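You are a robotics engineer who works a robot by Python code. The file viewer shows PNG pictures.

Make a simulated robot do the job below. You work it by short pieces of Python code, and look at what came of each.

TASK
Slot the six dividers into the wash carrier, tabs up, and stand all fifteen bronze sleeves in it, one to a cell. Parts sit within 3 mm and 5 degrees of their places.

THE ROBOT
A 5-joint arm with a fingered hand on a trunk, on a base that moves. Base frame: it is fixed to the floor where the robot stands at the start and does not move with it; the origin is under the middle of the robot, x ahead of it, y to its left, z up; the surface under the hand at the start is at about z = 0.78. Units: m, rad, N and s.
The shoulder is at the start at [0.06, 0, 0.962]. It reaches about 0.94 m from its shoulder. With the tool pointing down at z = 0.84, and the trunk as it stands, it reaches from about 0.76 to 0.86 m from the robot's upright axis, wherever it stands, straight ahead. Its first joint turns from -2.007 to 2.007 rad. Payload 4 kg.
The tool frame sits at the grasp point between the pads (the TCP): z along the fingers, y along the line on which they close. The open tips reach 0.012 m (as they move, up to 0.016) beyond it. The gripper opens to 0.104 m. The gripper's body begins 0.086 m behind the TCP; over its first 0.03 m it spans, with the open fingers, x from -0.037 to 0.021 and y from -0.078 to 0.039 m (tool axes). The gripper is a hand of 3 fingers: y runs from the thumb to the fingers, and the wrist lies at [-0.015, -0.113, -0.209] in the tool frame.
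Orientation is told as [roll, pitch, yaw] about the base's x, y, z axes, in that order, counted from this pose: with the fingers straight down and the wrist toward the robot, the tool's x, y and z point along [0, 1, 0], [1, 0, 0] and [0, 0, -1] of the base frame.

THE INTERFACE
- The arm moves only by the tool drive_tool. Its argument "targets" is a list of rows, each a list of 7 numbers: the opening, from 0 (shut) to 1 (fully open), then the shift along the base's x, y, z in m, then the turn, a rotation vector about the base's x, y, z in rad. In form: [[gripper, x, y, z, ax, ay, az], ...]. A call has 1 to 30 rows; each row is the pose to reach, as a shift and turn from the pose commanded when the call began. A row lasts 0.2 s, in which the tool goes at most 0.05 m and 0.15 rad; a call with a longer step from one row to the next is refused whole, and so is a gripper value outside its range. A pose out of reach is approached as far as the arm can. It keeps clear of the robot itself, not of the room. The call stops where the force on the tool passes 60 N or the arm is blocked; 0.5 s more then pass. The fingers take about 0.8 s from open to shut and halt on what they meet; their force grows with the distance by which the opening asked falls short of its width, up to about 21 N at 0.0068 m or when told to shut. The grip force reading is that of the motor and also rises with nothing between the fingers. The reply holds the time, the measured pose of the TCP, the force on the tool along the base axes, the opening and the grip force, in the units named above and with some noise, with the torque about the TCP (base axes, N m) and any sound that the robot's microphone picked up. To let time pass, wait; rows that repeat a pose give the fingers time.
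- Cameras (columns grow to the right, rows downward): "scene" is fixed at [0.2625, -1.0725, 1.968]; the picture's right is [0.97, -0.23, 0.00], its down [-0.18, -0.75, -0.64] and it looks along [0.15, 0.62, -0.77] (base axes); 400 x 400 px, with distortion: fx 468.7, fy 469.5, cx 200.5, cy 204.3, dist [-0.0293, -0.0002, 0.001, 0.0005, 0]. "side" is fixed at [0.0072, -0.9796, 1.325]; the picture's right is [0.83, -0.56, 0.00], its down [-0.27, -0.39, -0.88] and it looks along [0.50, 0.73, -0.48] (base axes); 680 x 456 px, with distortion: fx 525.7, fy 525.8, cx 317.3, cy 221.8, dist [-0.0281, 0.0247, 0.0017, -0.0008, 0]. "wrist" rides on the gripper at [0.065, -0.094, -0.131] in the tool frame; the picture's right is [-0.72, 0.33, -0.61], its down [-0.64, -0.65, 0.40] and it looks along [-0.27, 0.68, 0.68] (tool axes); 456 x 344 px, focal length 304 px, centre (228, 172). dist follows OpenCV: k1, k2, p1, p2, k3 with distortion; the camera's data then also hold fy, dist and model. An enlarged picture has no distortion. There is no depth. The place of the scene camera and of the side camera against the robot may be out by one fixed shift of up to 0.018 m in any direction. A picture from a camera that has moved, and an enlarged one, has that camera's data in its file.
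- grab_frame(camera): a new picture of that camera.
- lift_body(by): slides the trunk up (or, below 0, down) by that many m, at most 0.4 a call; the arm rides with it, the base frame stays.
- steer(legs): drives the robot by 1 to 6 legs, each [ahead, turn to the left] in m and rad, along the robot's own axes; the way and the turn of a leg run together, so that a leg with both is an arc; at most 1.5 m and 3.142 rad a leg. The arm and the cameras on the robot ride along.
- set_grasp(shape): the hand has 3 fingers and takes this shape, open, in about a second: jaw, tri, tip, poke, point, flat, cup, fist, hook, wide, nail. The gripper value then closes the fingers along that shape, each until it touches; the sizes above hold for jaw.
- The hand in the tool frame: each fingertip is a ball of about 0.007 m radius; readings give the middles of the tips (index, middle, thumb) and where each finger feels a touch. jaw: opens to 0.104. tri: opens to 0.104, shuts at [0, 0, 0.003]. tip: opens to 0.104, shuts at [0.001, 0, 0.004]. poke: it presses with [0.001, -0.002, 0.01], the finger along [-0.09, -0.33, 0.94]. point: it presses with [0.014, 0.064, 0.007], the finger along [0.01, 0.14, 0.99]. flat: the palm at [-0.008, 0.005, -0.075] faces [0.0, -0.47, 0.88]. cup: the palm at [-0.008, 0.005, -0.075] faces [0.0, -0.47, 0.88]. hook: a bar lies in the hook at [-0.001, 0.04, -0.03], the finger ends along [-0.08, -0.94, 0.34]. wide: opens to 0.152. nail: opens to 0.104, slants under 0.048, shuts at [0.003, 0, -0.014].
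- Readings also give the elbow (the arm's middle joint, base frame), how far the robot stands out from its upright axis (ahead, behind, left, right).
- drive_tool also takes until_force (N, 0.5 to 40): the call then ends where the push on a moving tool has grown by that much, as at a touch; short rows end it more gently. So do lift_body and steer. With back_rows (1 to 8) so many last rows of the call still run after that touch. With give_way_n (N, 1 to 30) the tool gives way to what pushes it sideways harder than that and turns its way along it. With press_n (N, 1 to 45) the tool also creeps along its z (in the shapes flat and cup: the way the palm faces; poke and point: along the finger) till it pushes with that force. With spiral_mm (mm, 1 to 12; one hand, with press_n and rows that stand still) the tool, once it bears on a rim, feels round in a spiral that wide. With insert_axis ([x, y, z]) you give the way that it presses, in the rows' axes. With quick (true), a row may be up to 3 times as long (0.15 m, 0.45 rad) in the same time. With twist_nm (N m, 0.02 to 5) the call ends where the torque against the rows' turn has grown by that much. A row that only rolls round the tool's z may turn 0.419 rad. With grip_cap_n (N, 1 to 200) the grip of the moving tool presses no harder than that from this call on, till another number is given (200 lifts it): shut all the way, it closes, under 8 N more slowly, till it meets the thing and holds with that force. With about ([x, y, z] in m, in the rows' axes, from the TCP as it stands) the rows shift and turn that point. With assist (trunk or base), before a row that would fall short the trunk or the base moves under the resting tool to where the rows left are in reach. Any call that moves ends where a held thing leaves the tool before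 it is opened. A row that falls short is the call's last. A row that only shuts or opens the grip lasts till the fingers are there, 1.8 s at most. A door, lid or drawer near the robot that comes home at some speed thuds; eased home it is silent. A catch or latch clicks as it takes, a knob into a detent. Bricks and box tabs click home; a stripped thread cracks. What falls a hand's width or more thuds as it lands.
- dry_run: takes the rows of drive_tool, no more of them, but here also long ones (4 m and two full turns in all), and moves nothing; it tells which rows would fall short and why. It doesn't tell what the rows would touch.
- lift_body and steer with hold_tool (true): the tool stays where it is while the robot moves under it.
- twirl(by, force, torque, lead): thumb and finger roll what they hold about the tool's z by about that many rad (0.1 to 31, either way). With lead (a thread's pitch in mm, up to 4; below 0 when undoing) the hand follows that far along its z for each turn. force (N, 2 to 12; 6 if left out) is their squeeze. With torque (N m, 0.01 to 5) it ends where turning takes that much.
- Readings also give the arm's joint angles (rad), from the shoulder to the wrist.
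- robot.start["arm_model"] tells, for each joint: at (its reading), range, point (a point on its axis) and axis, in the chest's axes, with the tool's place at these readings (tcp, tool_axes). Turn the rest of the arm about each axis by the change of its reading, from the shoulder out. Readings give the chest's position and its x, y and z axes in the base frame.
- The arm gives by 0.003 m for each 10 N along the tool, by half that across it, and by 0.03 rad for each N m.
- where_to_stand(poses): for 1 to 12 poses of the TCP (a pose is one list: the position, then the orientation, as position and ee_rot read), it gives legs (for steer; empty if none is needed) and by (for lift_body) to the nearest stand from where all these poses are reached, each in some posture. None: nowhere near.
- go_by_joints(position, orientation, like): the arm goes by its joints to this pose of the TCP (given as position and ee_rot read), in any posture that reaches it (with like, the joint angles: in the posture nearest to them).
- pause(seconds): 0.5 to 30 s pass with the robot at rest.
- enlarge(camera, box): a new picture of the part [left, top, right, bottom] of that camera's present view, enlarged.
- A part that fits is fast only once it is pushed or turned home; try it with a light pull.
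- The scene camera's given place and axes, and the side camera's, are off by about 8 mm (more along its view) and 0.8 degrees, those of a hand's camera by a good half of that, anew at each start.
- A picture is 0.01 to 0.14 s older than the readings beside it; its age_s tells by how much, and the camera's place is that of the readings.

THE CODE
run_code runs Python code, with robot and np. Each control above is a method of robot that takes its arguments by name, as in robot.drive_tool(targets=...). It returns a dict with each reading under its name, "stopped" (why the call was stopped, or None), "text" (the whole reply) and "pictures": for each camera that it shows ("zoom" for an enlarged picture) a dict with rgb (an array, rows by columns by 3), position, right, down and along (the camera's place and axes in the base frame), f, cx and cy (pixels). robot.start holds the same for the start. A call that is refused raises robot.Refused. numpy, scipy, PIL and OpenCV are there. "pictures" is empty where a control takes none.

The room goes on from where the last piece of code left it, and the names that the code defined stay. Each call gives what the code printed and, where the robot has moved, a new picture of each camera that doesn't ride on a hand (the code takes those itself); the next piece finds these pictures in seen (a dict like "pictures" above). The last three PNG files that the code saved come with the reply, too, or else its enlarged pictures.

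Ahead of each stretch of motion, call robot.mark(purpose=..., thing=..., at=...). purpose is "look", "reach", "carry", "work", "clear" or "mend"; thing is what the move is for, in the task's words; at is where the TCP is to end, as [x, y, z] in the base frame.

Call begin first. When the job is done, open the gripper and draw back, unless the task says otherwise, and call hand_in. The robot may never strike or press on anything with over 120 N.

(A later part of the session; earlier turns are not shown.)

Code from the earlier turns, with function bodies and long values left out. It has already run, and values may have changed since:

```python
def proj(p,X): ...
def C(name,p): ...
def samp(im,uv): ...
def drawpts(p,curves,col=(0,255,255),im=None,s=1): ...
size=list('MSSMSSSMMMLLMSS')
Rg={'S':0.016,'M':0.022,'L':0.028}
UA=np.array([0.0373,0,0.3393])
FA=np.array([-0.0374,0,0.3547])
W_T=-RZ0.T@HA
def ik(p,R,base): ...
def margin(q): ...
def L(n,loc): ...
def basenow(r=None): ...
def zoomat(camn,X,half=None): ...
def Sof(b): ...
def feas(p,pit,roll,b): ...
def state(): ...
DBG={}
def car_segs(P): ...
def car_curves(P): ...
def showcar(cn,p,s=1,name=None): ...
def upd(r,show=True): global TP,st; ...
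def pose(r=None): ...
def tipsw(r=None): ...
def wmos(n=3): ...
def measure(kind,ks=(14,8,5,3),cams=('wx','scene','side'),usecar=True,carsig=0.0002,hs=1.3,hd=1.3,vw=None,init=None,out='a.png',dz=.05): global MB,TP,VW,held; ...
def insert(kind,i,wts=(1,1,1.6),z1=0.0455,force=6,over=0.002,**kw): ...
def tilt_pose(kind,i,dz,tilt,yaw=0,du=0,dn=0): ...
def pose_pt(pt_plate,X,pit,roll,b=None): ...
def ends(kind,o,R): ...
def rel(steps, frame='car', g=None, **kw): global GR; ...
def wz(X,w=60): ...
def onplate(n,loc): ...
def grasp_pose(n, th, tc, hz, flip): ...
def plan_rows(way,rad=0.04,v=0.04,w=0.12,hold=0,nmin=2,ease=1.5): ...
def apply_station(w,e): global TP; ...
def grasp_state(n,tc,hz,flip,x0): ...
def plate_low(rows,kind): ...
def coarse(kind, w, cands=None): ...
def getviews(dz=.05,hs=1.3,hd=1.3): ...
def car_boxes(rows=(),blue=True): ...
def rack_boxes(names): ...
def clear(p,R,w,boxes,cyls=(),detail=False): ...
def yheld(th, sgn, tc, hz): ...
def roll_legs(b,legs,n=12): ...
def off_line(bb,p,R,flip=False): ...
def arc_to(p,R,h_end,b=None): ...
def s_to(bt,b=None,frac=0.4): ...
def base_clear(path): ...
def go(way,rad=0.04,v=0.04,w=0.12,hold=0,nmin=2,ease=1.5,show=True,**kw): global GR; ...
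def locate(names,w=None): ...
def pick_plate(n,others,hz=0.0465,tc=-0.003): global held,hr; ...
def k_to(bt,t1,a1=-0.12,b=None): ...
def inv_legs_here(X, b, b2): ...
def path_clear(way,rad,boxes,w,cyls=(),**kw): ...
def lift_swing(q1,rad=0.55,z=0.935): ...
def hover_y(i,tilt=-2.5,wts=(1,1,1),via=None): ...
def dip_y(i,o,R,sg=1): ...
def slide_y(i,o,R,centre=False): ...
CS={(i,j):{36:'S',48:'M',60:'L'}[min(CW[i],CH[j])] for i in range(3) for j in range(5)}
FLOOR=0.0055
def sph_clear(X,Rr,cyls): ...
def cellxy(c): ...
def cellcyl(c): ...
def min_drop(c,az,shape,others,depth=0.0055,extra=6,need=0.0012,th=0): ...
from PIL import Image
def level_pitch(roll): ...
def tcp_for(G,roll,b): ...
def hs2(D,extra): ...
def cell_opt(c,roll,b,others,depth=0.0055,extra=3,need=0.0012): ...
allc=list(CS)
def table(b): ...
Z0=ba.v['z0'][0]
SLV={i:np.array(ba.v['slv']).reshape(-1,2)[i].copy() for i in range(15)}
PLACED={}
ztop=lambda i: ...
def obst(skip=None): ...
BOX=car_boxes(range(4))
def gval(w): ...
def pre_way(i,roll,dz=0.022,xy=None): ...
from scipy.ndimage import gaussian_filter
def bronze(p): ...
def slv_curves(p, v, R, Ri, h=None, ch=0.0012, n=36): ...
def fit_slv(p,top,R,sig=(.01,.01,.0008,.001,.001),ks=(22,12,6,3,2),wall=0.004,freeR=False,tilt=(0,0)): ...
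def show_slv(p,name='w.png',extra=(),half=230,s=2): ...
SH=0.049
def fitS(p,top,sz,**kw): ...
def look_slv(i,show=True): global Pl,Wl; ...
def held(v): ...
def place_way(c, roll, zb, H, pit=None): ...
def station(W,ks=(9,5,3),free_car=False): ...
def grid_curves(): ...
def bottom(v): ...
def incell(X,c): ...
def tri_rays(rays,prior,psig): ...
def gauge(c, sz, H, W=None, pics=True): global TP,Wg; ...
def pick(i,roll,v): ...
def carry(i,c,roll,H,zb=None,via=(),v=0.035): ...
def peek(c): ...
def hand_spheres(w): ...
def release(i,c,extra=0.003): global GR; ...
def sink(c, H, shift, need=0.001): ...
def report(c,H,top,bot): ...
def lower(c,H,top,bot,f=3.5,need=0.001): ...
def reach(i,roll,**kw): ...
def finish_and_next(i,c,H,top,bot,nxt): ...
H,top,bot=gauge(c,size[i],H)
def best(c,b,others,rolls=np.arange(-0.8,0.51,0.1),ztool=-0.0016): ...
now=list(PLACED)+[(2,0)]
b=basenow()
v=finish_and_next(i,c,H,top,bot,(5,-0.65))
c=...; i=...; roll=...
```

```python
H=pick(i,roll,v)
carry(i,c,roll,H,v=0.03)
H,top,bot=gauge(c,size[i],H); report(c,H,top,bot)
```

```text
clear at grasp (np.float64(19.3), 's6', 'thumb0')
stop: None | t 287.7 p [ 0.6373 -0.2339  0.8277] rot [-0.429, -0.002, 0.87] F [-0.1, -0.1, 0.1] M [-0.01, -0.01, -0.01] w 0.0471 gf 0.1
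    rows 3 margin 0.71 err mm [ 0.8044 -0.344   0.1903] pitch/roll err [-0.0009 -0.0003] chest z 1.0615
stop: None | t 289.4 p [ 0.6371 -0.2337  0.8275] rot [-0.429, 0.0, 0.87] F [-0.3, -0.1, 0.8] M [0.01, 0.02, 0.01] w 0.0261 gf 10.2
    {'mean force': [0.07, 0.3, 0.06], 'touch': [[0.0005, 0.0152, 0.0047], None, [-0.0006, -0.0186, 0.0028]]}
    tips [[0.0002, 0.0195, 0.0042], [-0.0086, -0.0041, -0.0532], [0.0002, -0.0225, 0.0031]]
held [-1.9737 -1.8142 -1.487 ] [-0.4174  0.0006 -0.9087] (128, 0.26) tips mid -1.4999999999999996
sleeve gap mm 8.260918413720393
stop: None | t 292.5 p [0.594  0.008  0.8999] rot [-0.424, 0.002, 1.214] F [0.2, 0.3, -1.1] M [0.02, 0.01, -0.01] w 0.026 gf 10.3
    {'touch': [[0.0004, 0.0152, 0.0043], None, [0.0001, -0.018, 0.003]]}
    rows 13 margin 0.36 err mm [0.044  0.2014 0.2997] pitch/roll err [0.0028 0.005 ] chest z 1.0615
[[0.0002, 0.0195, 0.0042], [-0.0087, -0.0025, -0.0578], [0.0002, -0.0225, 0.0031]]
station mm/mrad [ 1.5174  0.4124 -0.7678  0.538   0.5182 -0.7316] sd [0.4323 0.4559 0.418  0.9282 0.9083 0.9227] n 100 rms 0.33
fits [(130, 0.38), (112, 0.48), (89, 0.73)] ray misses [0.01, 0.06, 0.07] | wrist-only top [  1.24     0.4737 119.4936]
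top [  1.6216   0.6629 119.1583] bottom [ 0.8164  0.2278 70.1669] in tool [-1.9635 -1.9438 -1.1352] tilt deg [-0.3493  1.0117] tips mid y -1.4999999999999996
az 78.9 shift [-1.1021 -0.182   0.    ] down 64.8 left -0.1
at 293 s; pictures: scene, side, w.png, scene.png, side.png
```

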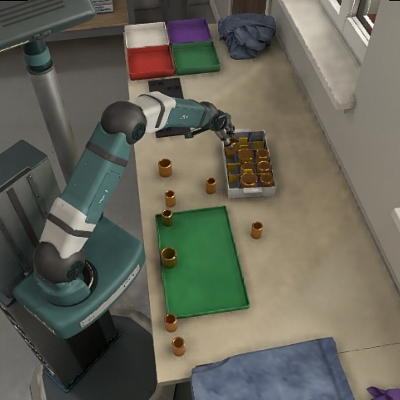

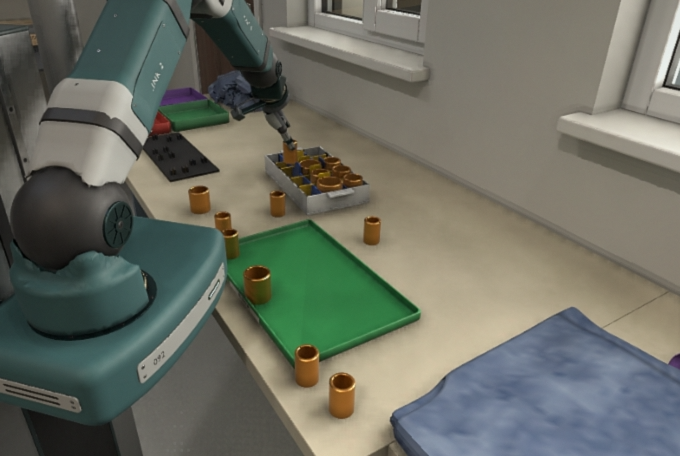

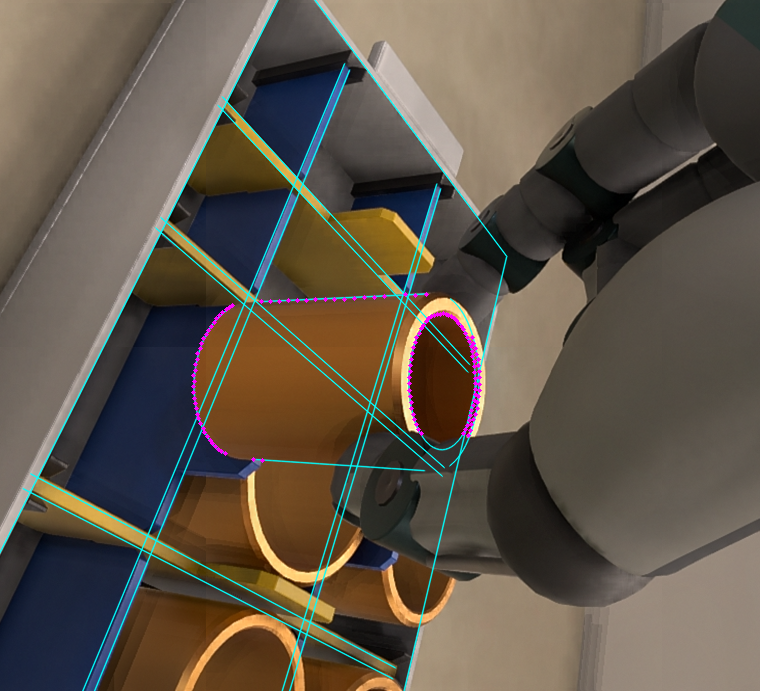

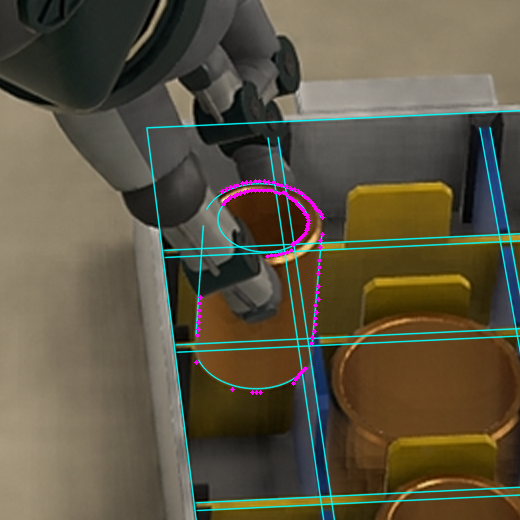

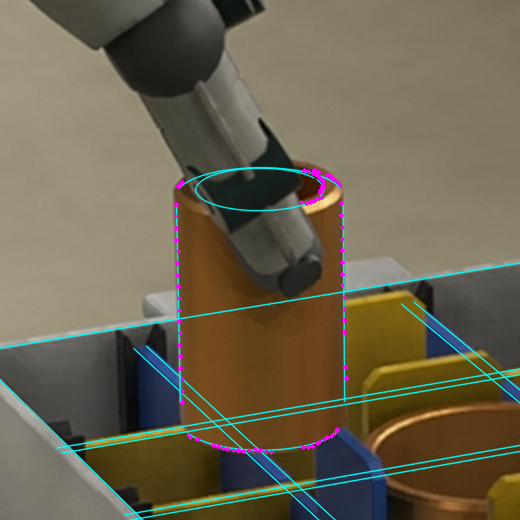

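```python
v=finish_and_next(i,c,H,top,bot,(6,-0.68))
if v is not None: i=6; roll=-0.68; c=(0,1)
```

```text
shift [-1.1021 -0.182   0.    ] down 64.8 left -0.1
stop: None | t 295.6 p [0.5923 0.0066 0.8346] rot [-0.426, 0.002, 1.217] F [0.4, 0.0, -0.6] M [0.04, 0.0, 0.04] w 0.026 gf 10.2
    {'touch': [[0.0005, 0.0153, 0.0036], None, [0.0005, -0.0183, 0.0024]]}
went down 65.2 [[0.0002, 0.0195, 0.0042], [-0.0087, -0.0025, -0.0578], [0.0002, -0.0225, 0.0031]]
down ok True
stop: None | t 297.2 p [0.5924 0.0069 0.8349] rot [-0.426, 0.002, 1.217] F [0.6, -0.2, -0.4] M [0.01, 0.02, -0.03] w 0.0346 gf 0.0
   tips [[0.0, 0.0244, 0.0037], [-0.0092, -0.0044, -0.0484], [-0.0005, -0.0264, 0.0027]]
clear (np.float64(13.4), 's6', 'thumb0')
stop: None | t 299.8 p [ 0.5974 -0.2948  0.8504] rot [-0.453, 0.001, 0.816] F [-0.2, 0.0, -0.3] M [0.0, 0.0, -0.03] w 0.0462 gf 0.0
    rows 11 margin 0.36 err mm [-0.3699  0.905   0.9522] pitch/roll err [ 0.0003 -0.0006] chest z 1.0615
sleeve 6 [ 0.5953 -0.2974  0.8305] (175, 0.43) shift mm [-2.2027  0.5345 -0.2526] Ri 12.186739780531536
at 300 s; pictures: scene, side, side.png, w.png
```

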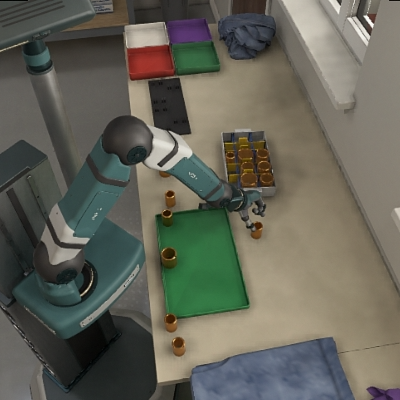

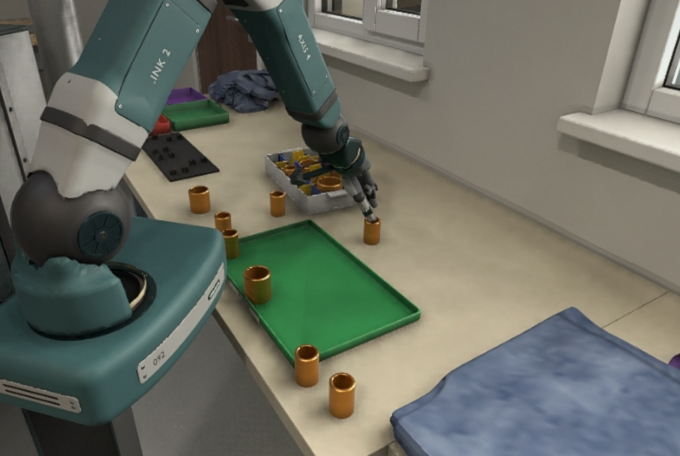

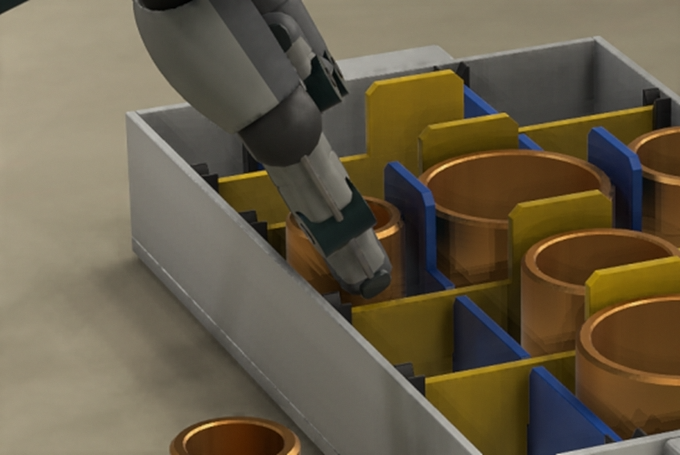

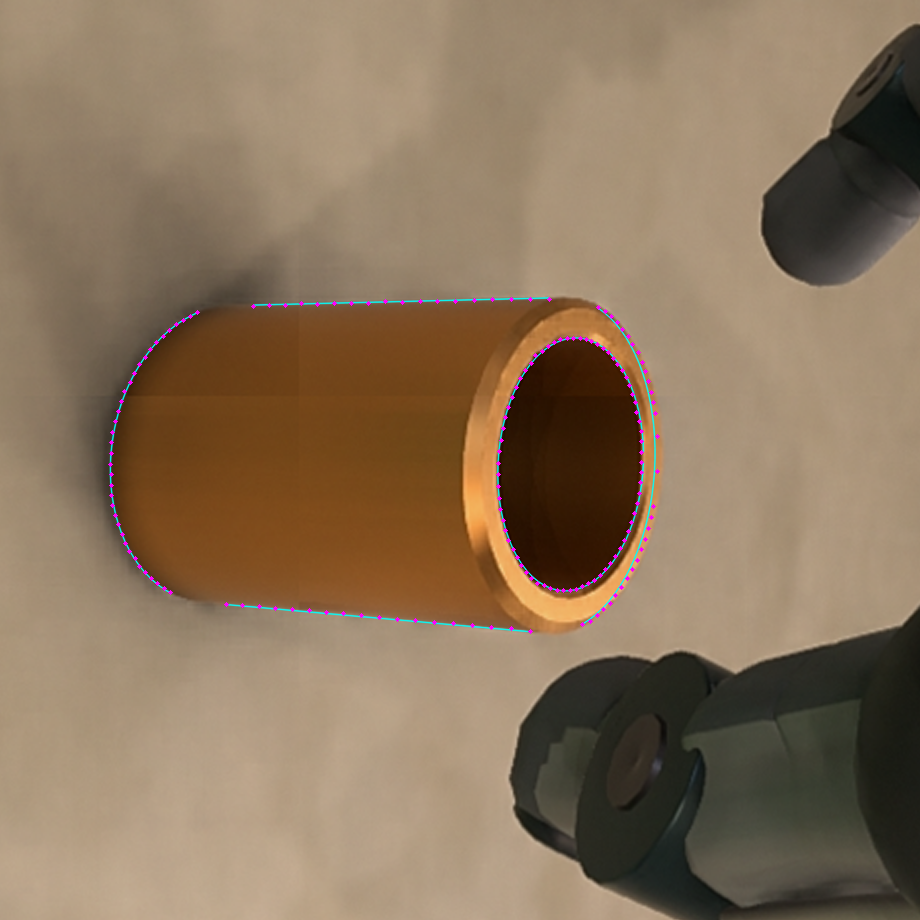

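```python
def blendv(i,v,k=0.6):
    v=v.copy(); v[:2]=k*v[:2]+(1-k)*(SLV[i]+[-0.0011,0.00055]); return v
H=pick(i,roll,blendv(i,v))
carry(i,c,roll,H,zb=0.066,v=0.03)
H,top,bot=gauge(c,size[i],H); report(c,H,top,bot)
```

```text
clear at grasp (np.float64(84.5), 'handle', 'index1')
stop: None | t 300.7 p [ 0.5963 -0.2949  0.8274] rot [-0.453, 0.001, 0.816] F [-0.6, -0.5, 0.9] M [0.0, -0.02, 0.0] w 0.0462 gf 0.0
    rows 3 margin 0.51 err mm [ 0.2526  0.2524 -0.0675] pitch/roll err [ 0.001  -0.0004] chest z 1.0615
stop: None | t 302.2 p [ 0.5964 -0.2952  0.8274] rot [-0.453, 0.001, 0.816] F [-0.2, 0.1, 0.7] M [0.0, 0.01, -0.02] w 0.0267 gf 10.1
    {'mean force': [0.19, -0.11, -0.03], 'touch': [[0.0008, 0.014, 0.0041], None, [-0.0001, -0.0182, 0.0033]]}
    tips [[0.0014, 0.0186, 0.0037], [-0.0085, -0.0039, -0.0521], [0.0005, -0.0243, 0.0031]]
held [-2.0325 -2.5598 -1.4861] [-0.4392 -0.0021 -0.8984] (137, 0.34) tips mid -2.85
sleeve gap mm 17.458225062193716
stop: None | t 305.3 p [ 0.5849 -0.048   0.894 ] rot [-0.451, 0.0, 1.184] F [-0.1, -0.1, -1.3] M [-0.01, 0.0, -0.01] w 0.0262 gf 9.7
    {'touch': [[0.0014, 0.0138, 0.0042], None, [0.0004, -0.0182, 0.0027]]}
    rows 13 margin 0.41 err mm [-0.1841 -0.1514 -0.4745] pitch/roll err [0.0007 0.0024] chest z 1.0615
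[[0.0014, 0.0186, 0.0037], [-0.0099, -0.003, -0.0587], [0.0005, -0.0243, 0.0031]]
station mm/mrad [ 1.5187 -0.5511  0.2894  0.5002 -0.222  -0.5163] sd [0.4816 0.5271 0.3911 0.8591 0.8845 0.9047] n 114 rms 0.37
fits [(110, 0.26), (102, 0.94), (57, 0.33)] ray misses [0.19, 0.72] | wrist-only top [  1.044   -0.8751 114.8048]
top [  1.553   -0.6809 114.633 ] bottom [ 0.4489 -0.7893 65.6456] in tool [-1.9582 -2.6156 -1.2633] tilt deg [0.0843 1.2946] tips mid y -2.85
az 77.2 shift [-0.647   0.8733  0.    ] down 58.8 left 1.4
at 305 s; pictures: scene, side, w.png, scene.png, side.png
```

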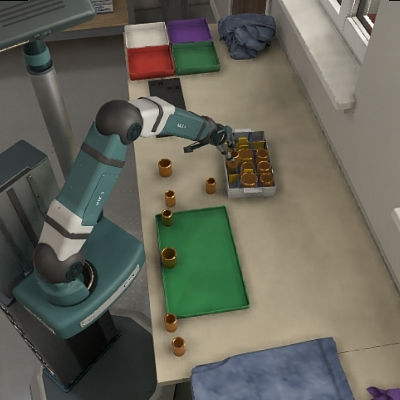

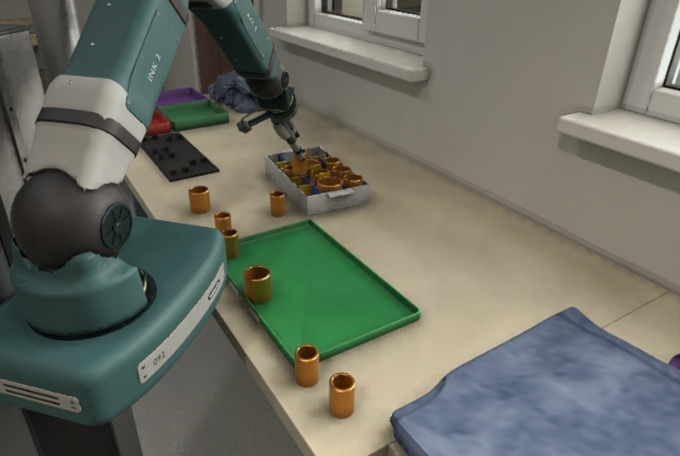

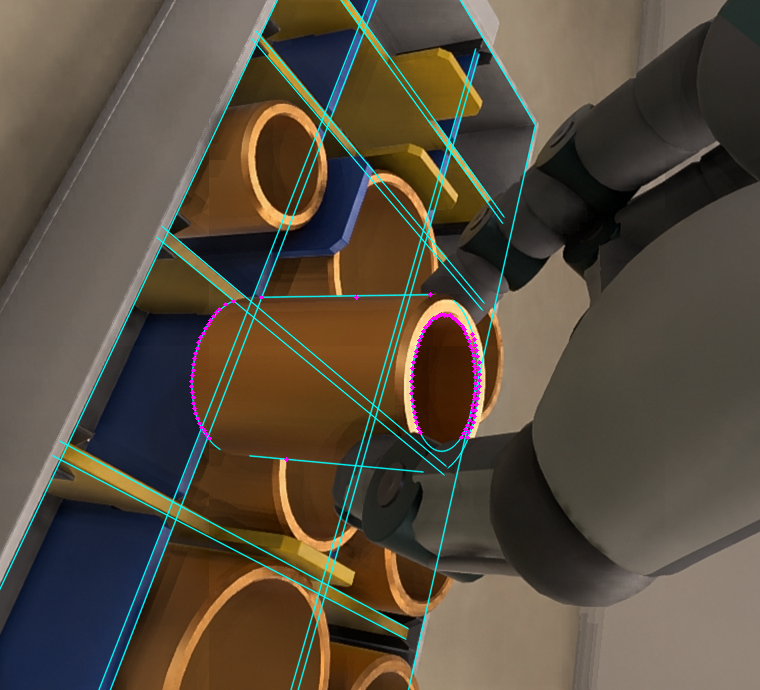

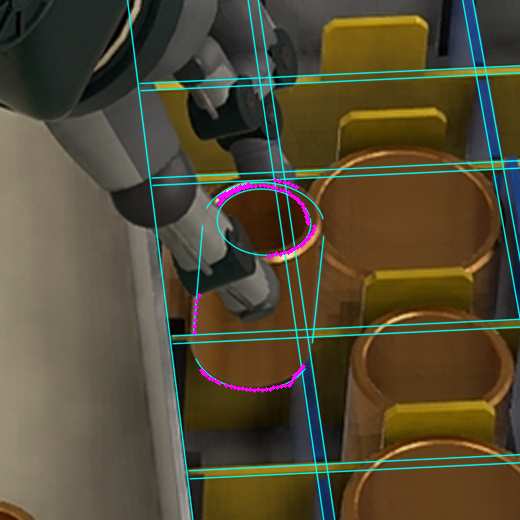

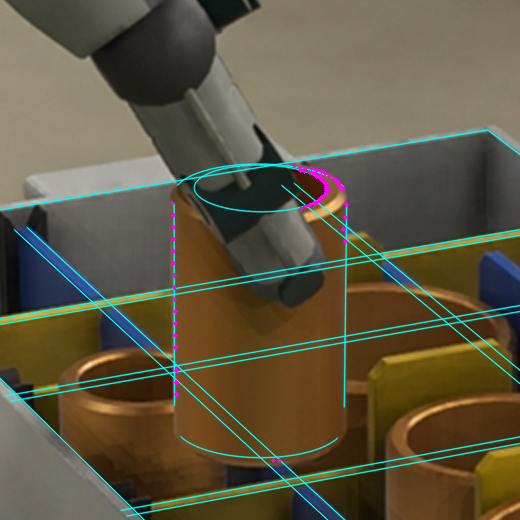

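```python
v=finish_and_next(i,c,H,top,bot,(1,-0.55))
if v is not None: i=1; roll=-0.55; c=(0,0)
```

```text
shift [-0.647   0.8733  0.    ] down 58.8 left 1.4
stop: None | t 308.1 p [ 0.585  -0.0475  0.8359] rot [-0.451, -0.002, 1.184] F [-0.3, -0.1, -1.8] M [0.0, -0.02, 0.0] w 0.0262 gf 10.7
    {'touch': [[0.0014, 0.0141, 0.0039], None, [0.0, -0.0182, 0.0039]]}
went down 57.4 [[0.0014, 0.0186, 0.0037], [-0.0099, -0.003, -0.0587], [0.0005, -0.0243, 0.0031]]
down ok True
stop: None | t 309.8 p [ 0.5845 -0.0472  0.8366] rot [-0.451, -0.002, 1.186] F [-0.8, -0.1, 0.2] M [0.02, 0.02, -0.01] w 0.0339 gf 0.1
   tips [[0.0003, 0.0249, 0.0043], [-0.0085, -0.0038, -0.048], [0.0002, -0.0258, 0.0035]]
clear (np.float64(13.4), 's1', 'thumb0')
stop: None | t 311.4 p [ 0.5014 -0.0887  0.8484] rot [-0.357, 0.0, 1.119] F [0.4, -0.1, -0.1] M [0.01, -0.02, -0.06] w 0.0452 gf 0.0
    rows 6 margin 0.39 err mm [-0.9083 -0.164  -1.1302] pitch/roll err [-0.0019 -0.0016] chest z 1.0615
sleeve 1 [ 0.4997 -0.0909  0.8303] (153, 0.31) shift mm [-2.7433 -0.3073 -0.4392] Ri 12.226087611156625
at 311 s; pictures: scene, side, side.png, w.png
```

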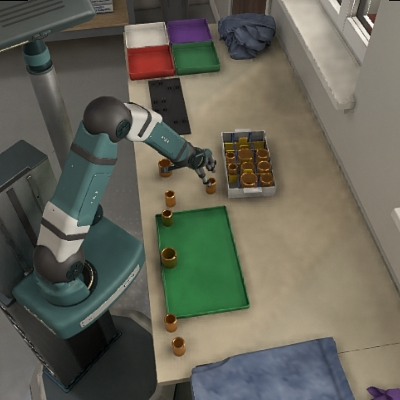

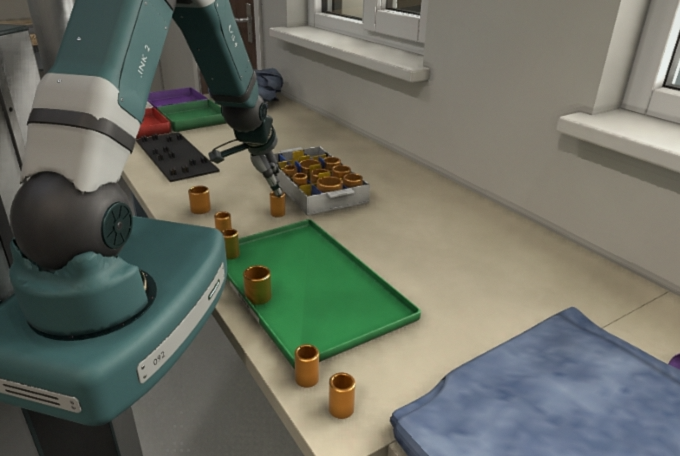

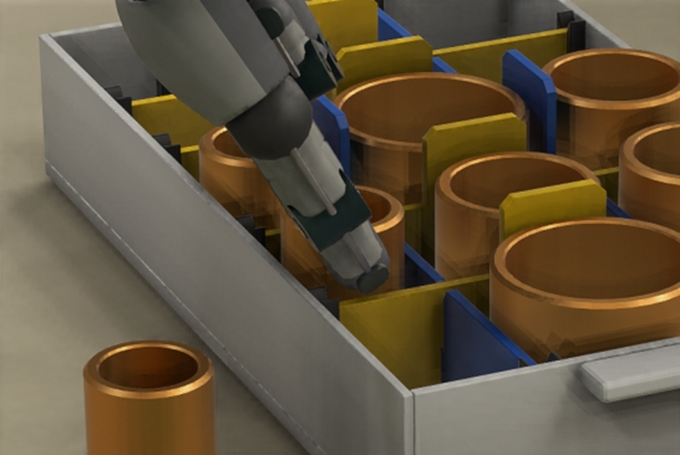

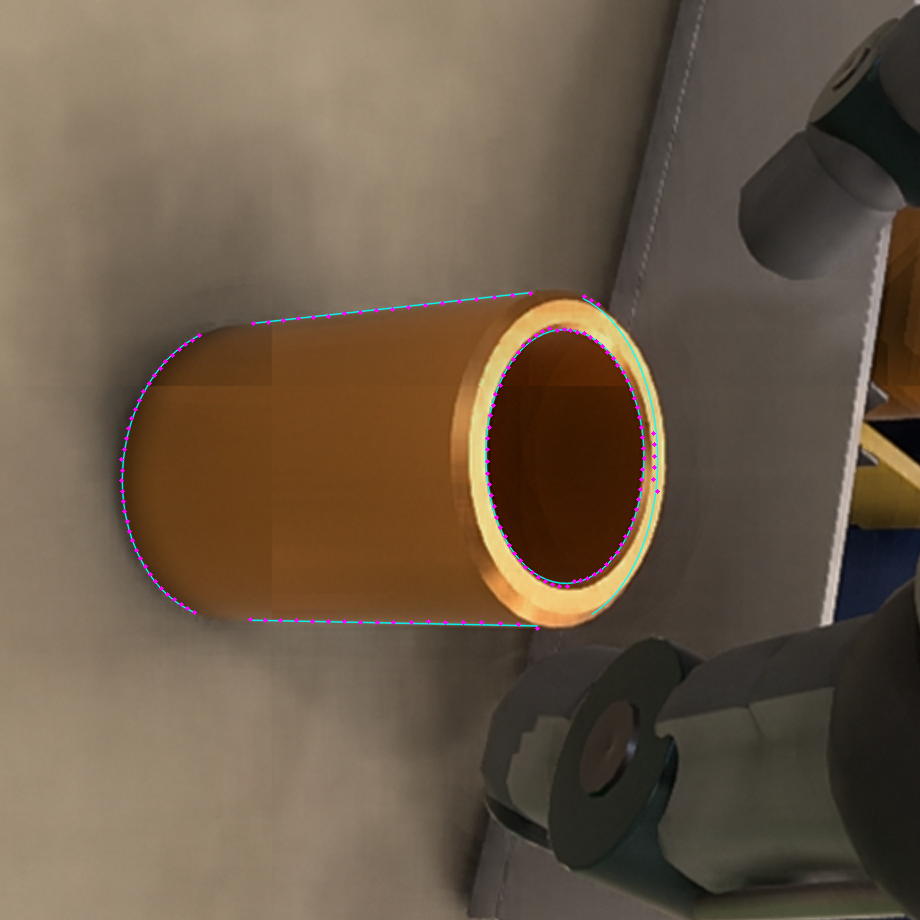

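```python
H=pick(i,roll,blendv(i,v,0.75))
carry(i,c,roll,H,zb=0.064,v=0.025)
H,top,bot=gauge(c,size[i],H); report(c,H,top,bot)
```

```text
clear at grasp (np.float64(41.0), 'wall', 'index0')
stop: None | t 312.5 p [ 0.5012 -0.0888  0.8282] rot [-0.357, -0.001, 1.119] F [-0.2, -0.3, -0.8] M [-0.02, -0.03, 0.02] w 0.0452 gf 0.0
    rows 3 margin 0.39 err mm [ 1.212  -0.169   0.6389] pitch/roll err [-0.0024 -0.0018] chest z 1.0615
stop: None | t 314.0 p [ 0.5013 -0.0889  0.8279] rot [-0.357, 0.0, 1.119] F [0.7, -0.3, -0.5] M [-0.02, 0.01, 0.0] w 0.0264 gf 10.0
    {'mean force': [0.07, 0.07, -0.16], 'touch': [[0.0004, 0.0146, 0.0041], None, [0.0, -0.0181, 0.0036]]}
    tips [[0.0001, 0.0192, 0.0037], [-0.009, -0.0044, -0.0532], [0.0, -0.0234, 0.0021]]
held [-1.5458 -1.9595 -1.1601] [-0.3502  0.0016 -0.9367] (142, 0.26) tips mid -2.100000000000001
sleeve gap mm 11.864110413255176
stop: None | t 316.3 p [ 0.5759 -0.104   0.8928] rot [-0.35, 0.002, 1.02] F [0.5, 0.2, -1.2] M [0.01, 0.0, -0.02] w 0.0264 gf 9.6
    {'touch': [[0.0001, 0.0143, 0.0042], None, [0.0001, -0.018, 0.0031]]}
    rows 9 margin 0.39 err mm [-0.3608  0.7041 -0.3386] pitch/roll err [0.0026 0.0026] chest z 1.0615
[[0.0001, 0.0192, 0.0037], [-0.009, -0.0027, -0.058], [0.0, -0.0234, 0.0021]]
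station mm/mrad [ 0.3841  0.002   0.422   0.243  -0.0656 -0.1737] sd [0.3143 0.3648 0.3147 0.8641 0.877  0.8982] n 147 rms 0.25
fits [(131, 0.25), (107, 1.11), (62, 0.48)] ray misses [0.06, 0.21] | wrist-only top [ -0.3125   0.5146 113.3149]
top [  0.2038   0.6637 112.9272] bottom [-0.8723  0.6692 63.939 ] in tool [-1.5476 -1.9684 -0.9772] tilt deg [0.2105 1.2406] tips mid y -2.100000000000001
az 67.7 shift [ 0.4339 -0.7478  0.    ] down 55.3 left 3.2
at 316 s; pictures: scene, side, w.png, scene.png, side.png
```

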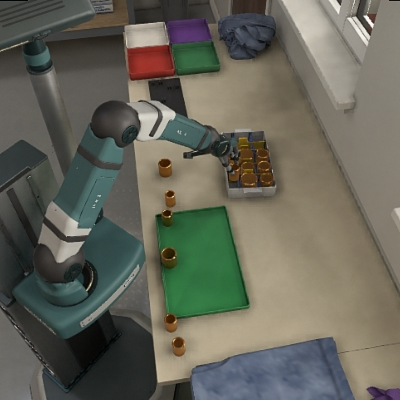

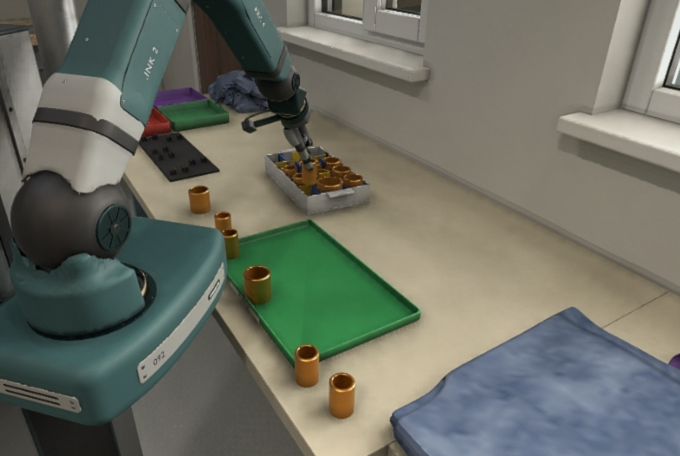

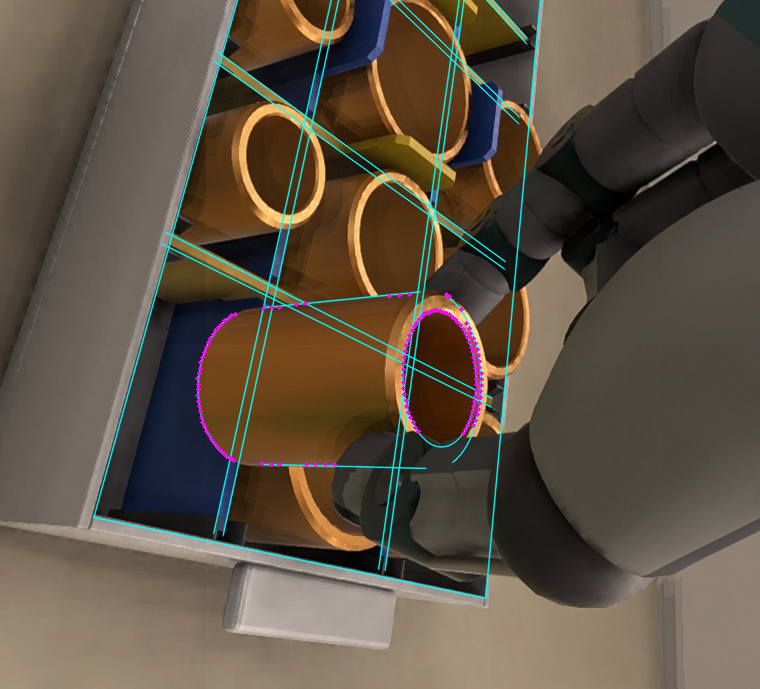

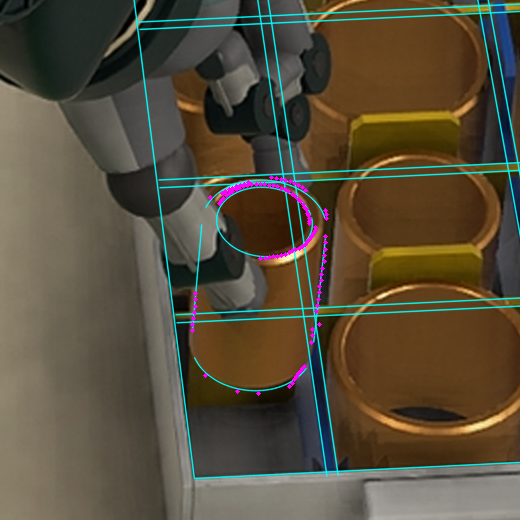

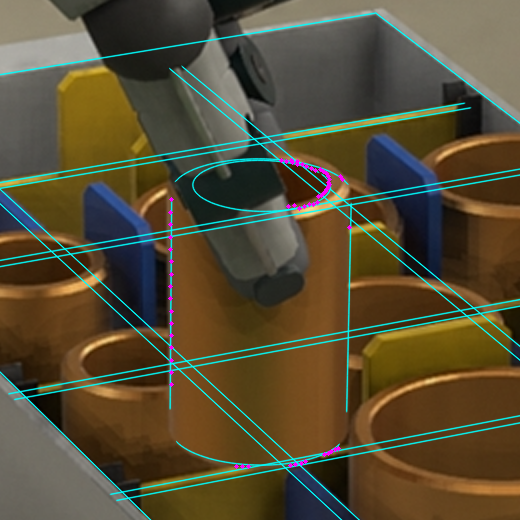

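```python
b=basenow(); print(b)
rest=[0,2,4,7,13,14]; cells=[(0,3),(0,4),(1,3),(1,4),(2,3),(2,4)]
def mg_at(G,ro,bb):
    p,pit,R=tcp_for(G,ro,bb); m=9
    for dz in(0,0.085):
        q,_,ok=ik(p+[0,0,dz],R,bb); m=min(m,(margin(q) if ok else -1),q[0]+1.72)
        W=p+[0,0,dz]+R@W_T-Sof(bb); m=min(m,(np.linalg.norm(UA)+np.linalg.norm(FA)-np.linalg.norm(W))*5)
    return m
res=[]
for jx in np.arange(-0.08,0.021,0.01):
    for jy in np.arange(-0.22,0.03,0.02):
        h=-0.9; bb=np.array([jx-0.06*np.cos(h),jy-0.06*np.sin(h),h,b[3]])
        m1=min(mg_at(np.r_[SLV[j],ztop(j)-0.006],0,bb) for j in rest); m2=min(mg_at(np.r_[cellxy(cc),Z0+0.05],0,bb) for cc in cells)
        res.append((min(m1,m2),m1,m2,jx,jy))
res=np.array(res)
for jy in np.unique(res[:,4]):
    r_=res[res[:,4]==jy]; print(r_[r_[:,0].argmax()])
```

```text
[ 0.0201 -0.3983 -0.8787  1.0615]
[-0.0372 -0.0372  0.0044 -0.03   -0.22  ]
[-0.0357 -0.0357  0.0408 -0.03   -0.2   ]
[-0.0041 -0.0041  0.0279 -0.04   -0.18  ]
[ 0.0121  0.0308  0.0121 -0.05   -0.16  ]
[ 0.0378  0.0378  0.041  -0.05   -0.14  ]
[ 0.048   0.048   0.0676 -0.05   -0.12  ]
[ 0.0612  0.0612  0.0919 -0.05   -0.1   ]
[ 0.0775  0.0775  0.1138 -0.05   -0.08  ]
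[ 0.0967  0.0967  0.1333 -0.05   -0.06  ]
[ 0.1187  0.1187  0.1503 -0.05   -0.04  ]
[ 0.1305  0.1305  0.1648 -0.05   -0.02  ]
[ 0.1273  0.1575  0.1273 -0.06   -0.    ]
[ 0.1366  0.1554  0.1366 -0.06    0.02  ]
at 316 s; pictures: none, as the robot has not moved
```

```python
for h in(-1.25,-1.1,-0.9):
    bt=np.array([-0.05-0.06*np.cos(h),-0.08-0.06*np.sin(h),h,b[3]])
    for fr_ in(0.4,0.5):
        legs=s_to(bt,b,fr_); print(h,fr_,np.round(legs,3).tolist(),base_clear(roll_legs(b,legs)))
h=-1.15; bt=np.array([-0.05-0.06*np.cos(h),-0.08-0.06*np.sin(h),h,b[3]]); now=list(PLACED)+[(0,0)]
ro=np.arange(-0.7,0.51,0.1)
for cc in cells:
    best(cc,bt,now,ro); best(cc,bt,allc,ro); print()
for j in rest: print(j,[(r_,round(mg_at(np.r_[SLV[j],ztop(j)-0.006],r_,bt),2)) for r_ in(-.6,-.3,0,.3)])
```

```text
-1.25 0.4 [[-0.157, -0.694], [-0.235, 0.323]] (np.float64(0.147), np.float64(0.391))
-1.25 0.5 [[-0.196, -0.731], [-0.196, 0.36]] (np.float64(0.147), np.float64(0.391))
-1.1 0.4 [[-0.156, -0.739], [-0.235, 0.517]] (np.float64(0.145), np.float64(0.391))
-1.1 0.5 [[-0.196, -0.761], [-0.196, 0.54]] (np.float64(0.147), np.float64(0.391))
-0.9 0.4 [[-0.156, -0.799], [-0.234, 0.778]] (np.float64(0.132), np.float64(0.391))
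-0.9 0.5 [[-0.195, -0.802], [-0.195, 0.78]] (np.float64(0.145), np.float64(0.391))
(0, 3) -0.70: 6/7 q1 -1.38 | -0.60: 6/7 q1 -1.37 | -0.50: 6/6 q1 -1.36 | -0.40: 6/6 q1 -1.36 | -0.30: 6/6 q1 -1.35 | -0.20: 6/6 q1 -1.34 | -0.10: 6/6 q1 -1.34 | -0.00: 6/7 q1 -1.33 | 0.10: 6/6 q1 -1.33 | 0.20: 6/6 q1 -1.32 | 0.30: 6/6 q1 -1.32 | 0.40: 6/6 q1 -1.31 | 0.50: 6/6 q1 -1.31
(0, 3) -0.70: 6/7 q1 -1.38 | -0.60: 6/7 q1 -1.37 | -0.50: 6/6 q1 -1.36 | -0.40: 6/6 q1 -1.36 | -0.30: 6/6 q1 -1.35 | -0.20: 6/6 q1 -1.34 | -0.10: 6/6 q1 -1.34 | -0.00: 6/7 q1 -1.33 | 0.10: 6/6 q1 -1.33 | 0.20: 6/6 q1 -1.32 | 0.30: 6/6 q1 -1.32 | 0.40: 6/6 q1 -1.31 | 0.50: 6/6 q1 -1.31

(0, 4) -0.70: 6/6 q1 -1.44 | -0.60: 6/6 q1 -1.43 | -0.50: 6/6 q1 -1.42 | -0.40: 6/6 q1 -1.42 | -0.30: 6/6 q1 -1.41 | -0.20: 6/6 q1 -1.41 | -0.10: 6/6 q1 -1.40 | -0.00: 6/6 q1 -1.39 | 0.10: 6/6 q1 -1.39 | 0.20: 6/6 q1 -1.38 | 0.30: 6/6 q1 -1.38 | 0.40: 6/6 q1 -1.37 | 0.50: 6/6 q1 -1.37
(0, 4) -0.70: 6/6 q1 -1.44 | -0.60: 6/6 q1 -1.43 | -0.50: 6/6 q1 -1.42 | -0.40: 6/6 q1 -1.42 | -0.30: 6/6 q1 -1.41 | -0.20: 6/6 q1 -1.41 | -0.10: 6/6 q1 -1.40 | -0.00: 7/9 q1 -1.39 | 0.10: 10/11 q1 -1.39 | 0.20: 12/12 q1 -1.38 | 0.30: 12/12 q1 -1.38 | 0.40: 12/12 q1 -1.37 | 0.50: 12/12 q1 -1.37

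(1, 3) -0.70: 24/24 q1 -1.35 | -0.60: 24/24 q1 -1.34 | -0.50: 22/22 q1 -1.34 | -0.40: 22/22 q1 -1.33 | -0.30: 21/22 q1 -1.33 | -0.20: 16/18 q1 -1.32 | -0.10: 0/12 q1 -1.31 | -0.00: 0/0 q1 -1.31 | 0.10: 0/0 q1 -1.30 | 0.20: 0/0 q1 -1.30 | 0.30: 0/1 q1 -1.29 | 0.40: 1/1 q1 -1.29 | 0.50: 1/2 q1 -1.29
(1, 3) -0.70: 24/24 q1 -1.35 | -0.60: 24/24 q1 -1.34 | -0.50: 22/22 q1 -1.34 | -0.40: 22/22 q1 -1.33 | -0.30: 21/22 q1 -1.33 | -0.20: 16/18 q1 -1.32 | -0.10: 0/12 q1 -1.31 | -0.00: 0/0 q1 -1.31 | 0.10: 0/0 q1 -1.30 | 0.20: 0/0 q1 -1.30 | 0.30: 0/1 q1 -1.29 | 0.40: 2/2 q1 -1.29 | 0.50: 2/2 q1 -1.29

(1, 4) -0.70: 24/24 q1 -1.41 | -0.60: 22/22 q1 -1.40 | -0.50: 22/22 q1 -1.40 | -0.40: 18/20 q1 -1.39 | -0.30: 4/4 q1 -1.38 | -0.20: 4/4 q1 -1.38 | -0.10: 4/4 q1 -1.37 | -0.00: 1/2 q1 -1.37 | 0.10: 1/1 q1 -1.36 | 0.20: 1/2 q1 -1.36 | 0.30: 2/2 q1 -1.35 | 0.40: 2/2 q1 -1.35 | 0.50: 2/2 q1 -1.34
(1, 4) -0.70: 24/24 q1 -1.41 | -0.60: 22/22 q1 -1.40 | -0.50: 22/22 q1 -1.40 | -0.40: 18/20 q1 -1.39 | -0.30: 4/4 q1 -1.38 | -0.20: 4/4 q1 -1.38 | -0.10: 4/4 q1 -1.37 | -0.00: 4/10 q1 -1.37 | 0.10: 12/13 q1 -1.36 | 0.20: 14/14 q1 -1.36 | 0.30: 14/14 q1 -1.35 | 0.40: 14/14 q1 -1.35 | 0.50: 14/15 q1 -1.34

(2, 3) -0.70: 4/4 q1 -1.32 | -0.60: 5/5 q1 -1.32 | -0.50: 5/5 q1 -1.31 | -0.40: 5/5 q1 -1.31 | -0.30: 5/5 q1 -1.30 | -0.20: 4/4 q1 -1.30 | -0.10: 4/4 q1 -1.29 | -0.00: 4/4 q1 -1.29 | 0.10: 4/4 q1 -1.28 | 0.20: 4/4 q1 -1.28 | 0.30: 4/4 q1 -1.27 | 0.40: 4/4 q1 -1.27 | 0.50: 4/4 q1 -1.26
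(2, 3) -0.70: 10/11 q1 -1.32 | -0.60: 8/8 q1 -1.32 | -0.50: 5/5 q1 -1.31 | -0.40: 5/5 q1 -1.31 | -0.30: 5/5 q1 -1.30 | -0.20: 4/4 q1 -1.30 | -0.10: 4/4 q1 -1.29 | -0.00: 4/4 q1 -1.29 | 0.10: 4/4 q1 -1.28 | 0.20: 4/4 q1 -1.28 | 0.30: 4/4 q1 -1.27 | 0.40: 4/4 q1 -1.27 | 0.50: 4/4 q1 -1.26

(2, 4) -0.70: 5/6 q1 -1.38 | -0.60: 5/5 q1 -1.37 | -0.50: 4/5 q1 -1.37 | -0.40: 4/5 q1 -1.36 | -0.30: 4/5 q1 -1.36 | -0.20: 4/4 q1 -1.35 | -0.10: 4/4 q1 -1.35 | -0.00: 4/4 q1 -1.34 | 0.10: 4/4 q1 -1.34 | 0.20: 4/4 q1 -1.33 | 0.30: 4/4 q1 -1.33 | 0.40: 4/4 q1 -1.32 | 0.50: 4/4 q1 -1.32
(2, 4) -0.70: 5/6 q1 -1.38 | -0.60: 5/5 q1 -1.37 | -0.50: 4/5 q1 -1.37 | -0.40: 4/5 q1 -1.36 | -0.30: 4/5 q1 -1.36 | -0.20: 4/4 q1 -1.35 | -0.10: 4/4 q1 -1.35 | -0.00: 12/12 q1 -1.34 | 0.10: 14/14 q1 -1.34 | 0.20: 14/14 q1 -1.33 | 0.30: 14/14 q1 -1.33 | 0.40: 14/14 q1 -1.32 | 0.50: 14/15 q1 -1.32

0 [(-0.6, np.float64(0.11)), (-0.3, np.float64(0.16)), (0, np.float64(0.16)), (0.3, np.float64(0.13))]
2 [(-0.6, np.float64(0.05)), (-0.3, np.float64(0.1)), (0, np.float64(0.1)), (0.3, np.float64(0.07))]
4 [(-0.6, np.float64(0.02)), (-0.3, np.float64(0.07)), (0, np.float64(0.08)), (0.3, np.float64(0.05))]
7 [(-0.6, np.float64(0.17)), (-0.3, np.float64(0.22)), (0, np.float64(0.22)), (0.3, np.float64(0.19))]
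13 [(-0.6, np.float64(0.57)), (-0.3, np.float64(0.63)), (0, np.float64(0.64)), (0.3, np.float64(0.6))]
14 [(-0.6, np.float64(0.81)), (-0.3, np.float64(0.87)), (0, np.float64(0.88)), (0.3, np.float64(0.84))]
at 316 s; pictures: none, as the robot has not moved
```

```python
finish_and_next(i,c,H,top,bot,None)
assert (0,0) in PLACED
s=state(); robot.mark(purpose="clear",thing="bronze sleeve",at=[float(s[0]),float(s[1]),0.925])
go([[s[0],s[1],0.925,s[3],s[4],s[5]]],v=0.035,ease=1.5)
legs=s_to(bt,basenow(),0.5); print(legs,base_clear(roll_legs(basenow(),legs)))
robot.mark(purpose="reach",thing="bronze sleeve",at=[float(SLV[0][0]),float(SLV[0][1]),0.828])
r=upd(robot.steer(legs=legs)); print(basenow(),bt,Sof(basenow()))
```

```text
shift [ 0.4339 -0.7478  0.    ] down 55.3 left 3.2
stop: None | t 319.1 p [ 0.5772 -0.1051  0.839 ] rot [-0.35, 0.005, 1.018] F [1.2, -0.3, -2.7] M [0.0, -0.03, 0.01] w 0.0264 gf 9.8
    {'touch': [[-0.0001, 0.0147, 0.0043], None, [-0.0001, -0.0173, 0.0029]]}
went down 53.4 [[0.0001, 0.0192, 0.0037], [-0.009, -0.0027, -0.058], [0.0, -0.0234, 0.0021]]
down ok True
stop: None | t 320.6 p [ 0.5766 -0.1048  0.8391] rot [-0.35, 0.005, 1.018] F [0.0, 0.0, 0.3] M [0.01, 0.0, 0.03] w 0.0347 gf 0.1
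   tips [[0.0, 0.0251, 0.0037], [-0.0089, -0.0041, -0.0484], [0.0002, -0.0261, 0.0035]]
stop: None | t 321.9 p [ 0.5767 -0.1045  0.9245] rot [-0.352, 0.003, 1.018] F [0.6, 0.3, 0.5] M [-0.03, 0.01, -0.01] w 0.0347 gf 0.1
    rows 4 margin 0.49 err mm [ 0.1137  0.3136 -0.474 ] pitch/roll err [-0.0013 -0.0004] chest z 1.0615
[[-0.19616139135492347, -0.7525836881582126], [-0.19616139135492347, 0.481317822971147]] (np.float64(0.148), np.float64(0.391))
stop: None | t 325.8 p [0.5403 0.1121 0.9253] rot [-0.353, 0.001, 0.749] F [0.0, 0.8, -0.8] M [0.0, 0.01, 0.02] w 0.0347 gf 0.2
[-0.0741 -0.0237 -1.1462  1.0615] [-0.0745 -0.0252 -1.15    1.0615] [-0.0494 -0.0784  1.0615]
at 326 s; pictures: scene, side, side.png, w.png
```

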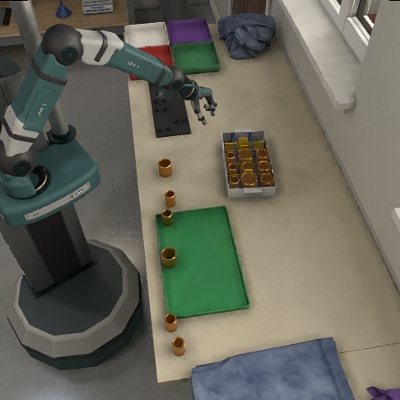

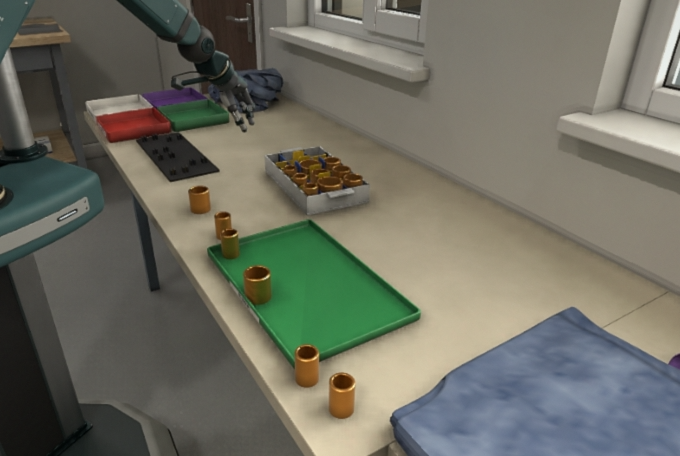

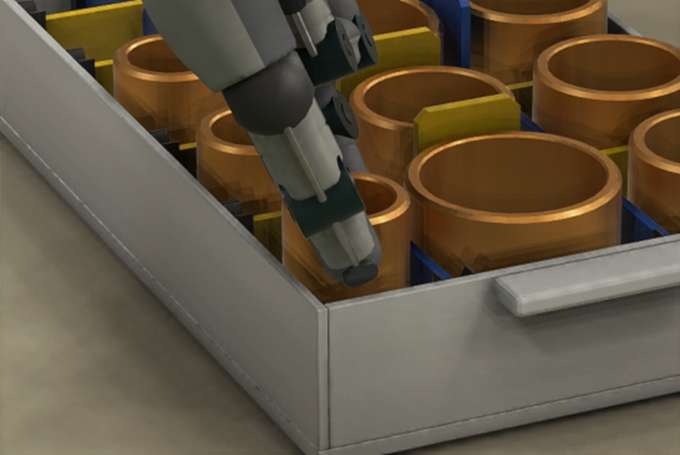

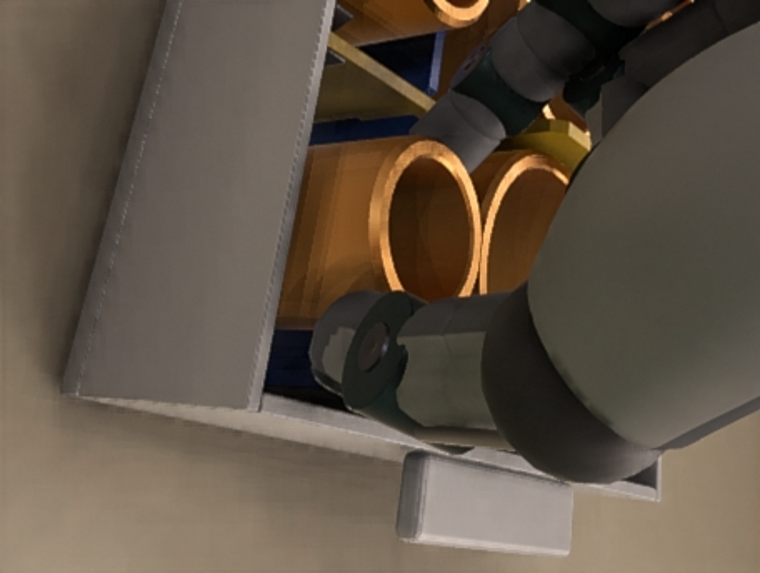

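```python
def survey(save=True):
    X=L('car',[0,0,.04]); zs={'scene':C('scene',zoomat('scene',X,1.25)),'side':C('side',zoomat('side',X,1.1))}; ims={}
    for cn,z in zs.items(): ims[cn]=drawpts(z,[],s=2)
    out={}
    for cc in sorted(PLACED):
        top=np.r_[cellxy(cc),Z0+FLOOR+SH]; rays=[]; info=[]
        for cn,z in zs.items():
            vv,n=fit_rim(z,top,Rg[CS[cc]]); rays.append((np.array(z['position']),vv,.0004)); info.append(n); drawpts(z,DBG['rim'],im=ims[cn],s=2)
        X,rs=tri_rays(rays,top,[.01,.01,.002]); out[cc]=incell(X,cc); print(cc,CS[cc],np.round(out[cc],1),rs,info)
    if save:
        for cn in ims: Image.fromarray(ims[cn]).save(cn+'.png')
    return out
def fit_rim(p,top,R):
    # match the bright top ring: brightness on the ring less that just inside and outside
    im=gaussian_filter(np.log(np.asarray(p['rgb']).astype(float)[:,:,:2].sum(2)+20),0.6)[:,:,None]; t=np.linspace(0,2*np.pi,90,endpoint=False)
    def ring(x,r,dz=0): return np.c_[x[0]+r*np.cos(t),x[1]+r*np.sin(t),np.full(len(t),x[2]+dz)]
    def sc(d):
        x=top+[d[0],d[1],0]; a,b_,c_=[samp(im,proj(p,ring(x,r,dz))[:,None,:])[:,0,0] for r,dz in((R-.0019,0),(R-.0052,0),(R+.0014,-.0012))]
        return -(np.clip(a-b_,-.2,.3).mean()+0.5*np.clip(a-c_,-.2,.3).mean())
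    g=[(sc((x,y)),x,y) for x in np.arange(-.004,.0041,.0005) for y in np.arange(-.006,.0061,.0005)]; s,x,y=min(g)
    g=[(sc((x+u,y+w)),x+u,y+w) for u in np.arange(-.0005,.00051,.000125) for w in np.arange(-.0005,.00051,.000125)]; s,x,y=min(g)
    X=top+[x,y,0]; DBG['rim']=[ring(X,R-.0036),ring(X,R,-.001)]; return X,round(-s,2)
o=survey()
i=0; roll=0.15; c=(1,4)
e=pre_way(i,roll); way=[[e[0]+0.01,e[1]+0.005,0.895,*e[3:]],e]
print(path_clear(way,0.03,BOX,60,obst()))
robot.mark(purpose="reach",thing="bronze sleeve",at=[float(e[0]),float(e[1]),float(e[2]-0.022)])
go(way,rad=0.03,v=0.04,w=0.13,ease=2.0); v,q=look_slv(i)
```

```text
(0, 0) S [ 1.2 -3.3 56.5] [0.18, 0.2] [np.float64(0.43), np.float64(0.41)]
(0, 1) S [ 1.1 -1.6 56.4] [0.11, 0.17] [np.float64(0.44), np.float64(0.42)]
(0, 2) S [-1.4 -2.8 55.9] [0.16, 0.2] [np.float64(0.42), np.float64(0.39)]
(1, 0) L [-1.4 -0.7 56.5] [0.18, 0.19] [np.float64(0.44), np.float64(0.44)]
(1, 1) M [ 0.8 -2.3 56.1] [0.07, 0.12] [np.float64(0.32), np.float64(0.29)]
(1, 2) L [-0.1 -1.3 55.8] [0.12, 0.16] [np.float64(0.27), np.float64(0.27)]
(2, 0) M [-1.  -1.1 55.6] [0.29, 0.32] [np.float64(0.43), np.float64(0.38)]
(2, 1) M [-1.8 -2.  55.4] [0.55, 0.57] [np.float64(0.44), np.float64(0.39)]
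(2, 2) M [ 1.4 -0.9 55.4] [0.32, 0.34] [np.float64(0.41), np.float64(0.36)]
(np.float64(13.5), 's0', 'thumb0')
stop: None | t 328.3 p [0.3715 0.0218 0.85  ] rot [0.088, 0.0, 0.072] F [0.3, -0.2, -0.2] M [0.01, 0.0, -0.01] w 0.0596 gf 0.1
    rows 10 margin 0.15 err mm [ 0.3683 -1.3666  0.285 ] pitch/roll err [-0.0009 -0.0023] chest z 1.0616
sleeve 0 [0.3677 0.0253 0.831 ] (146, 0.42) shift mm [-1.5717  1.8443  0.2169] Ri 18.33082286679626
at 328 s; pictures: scene, side, scene.png, side.png, w.png
```

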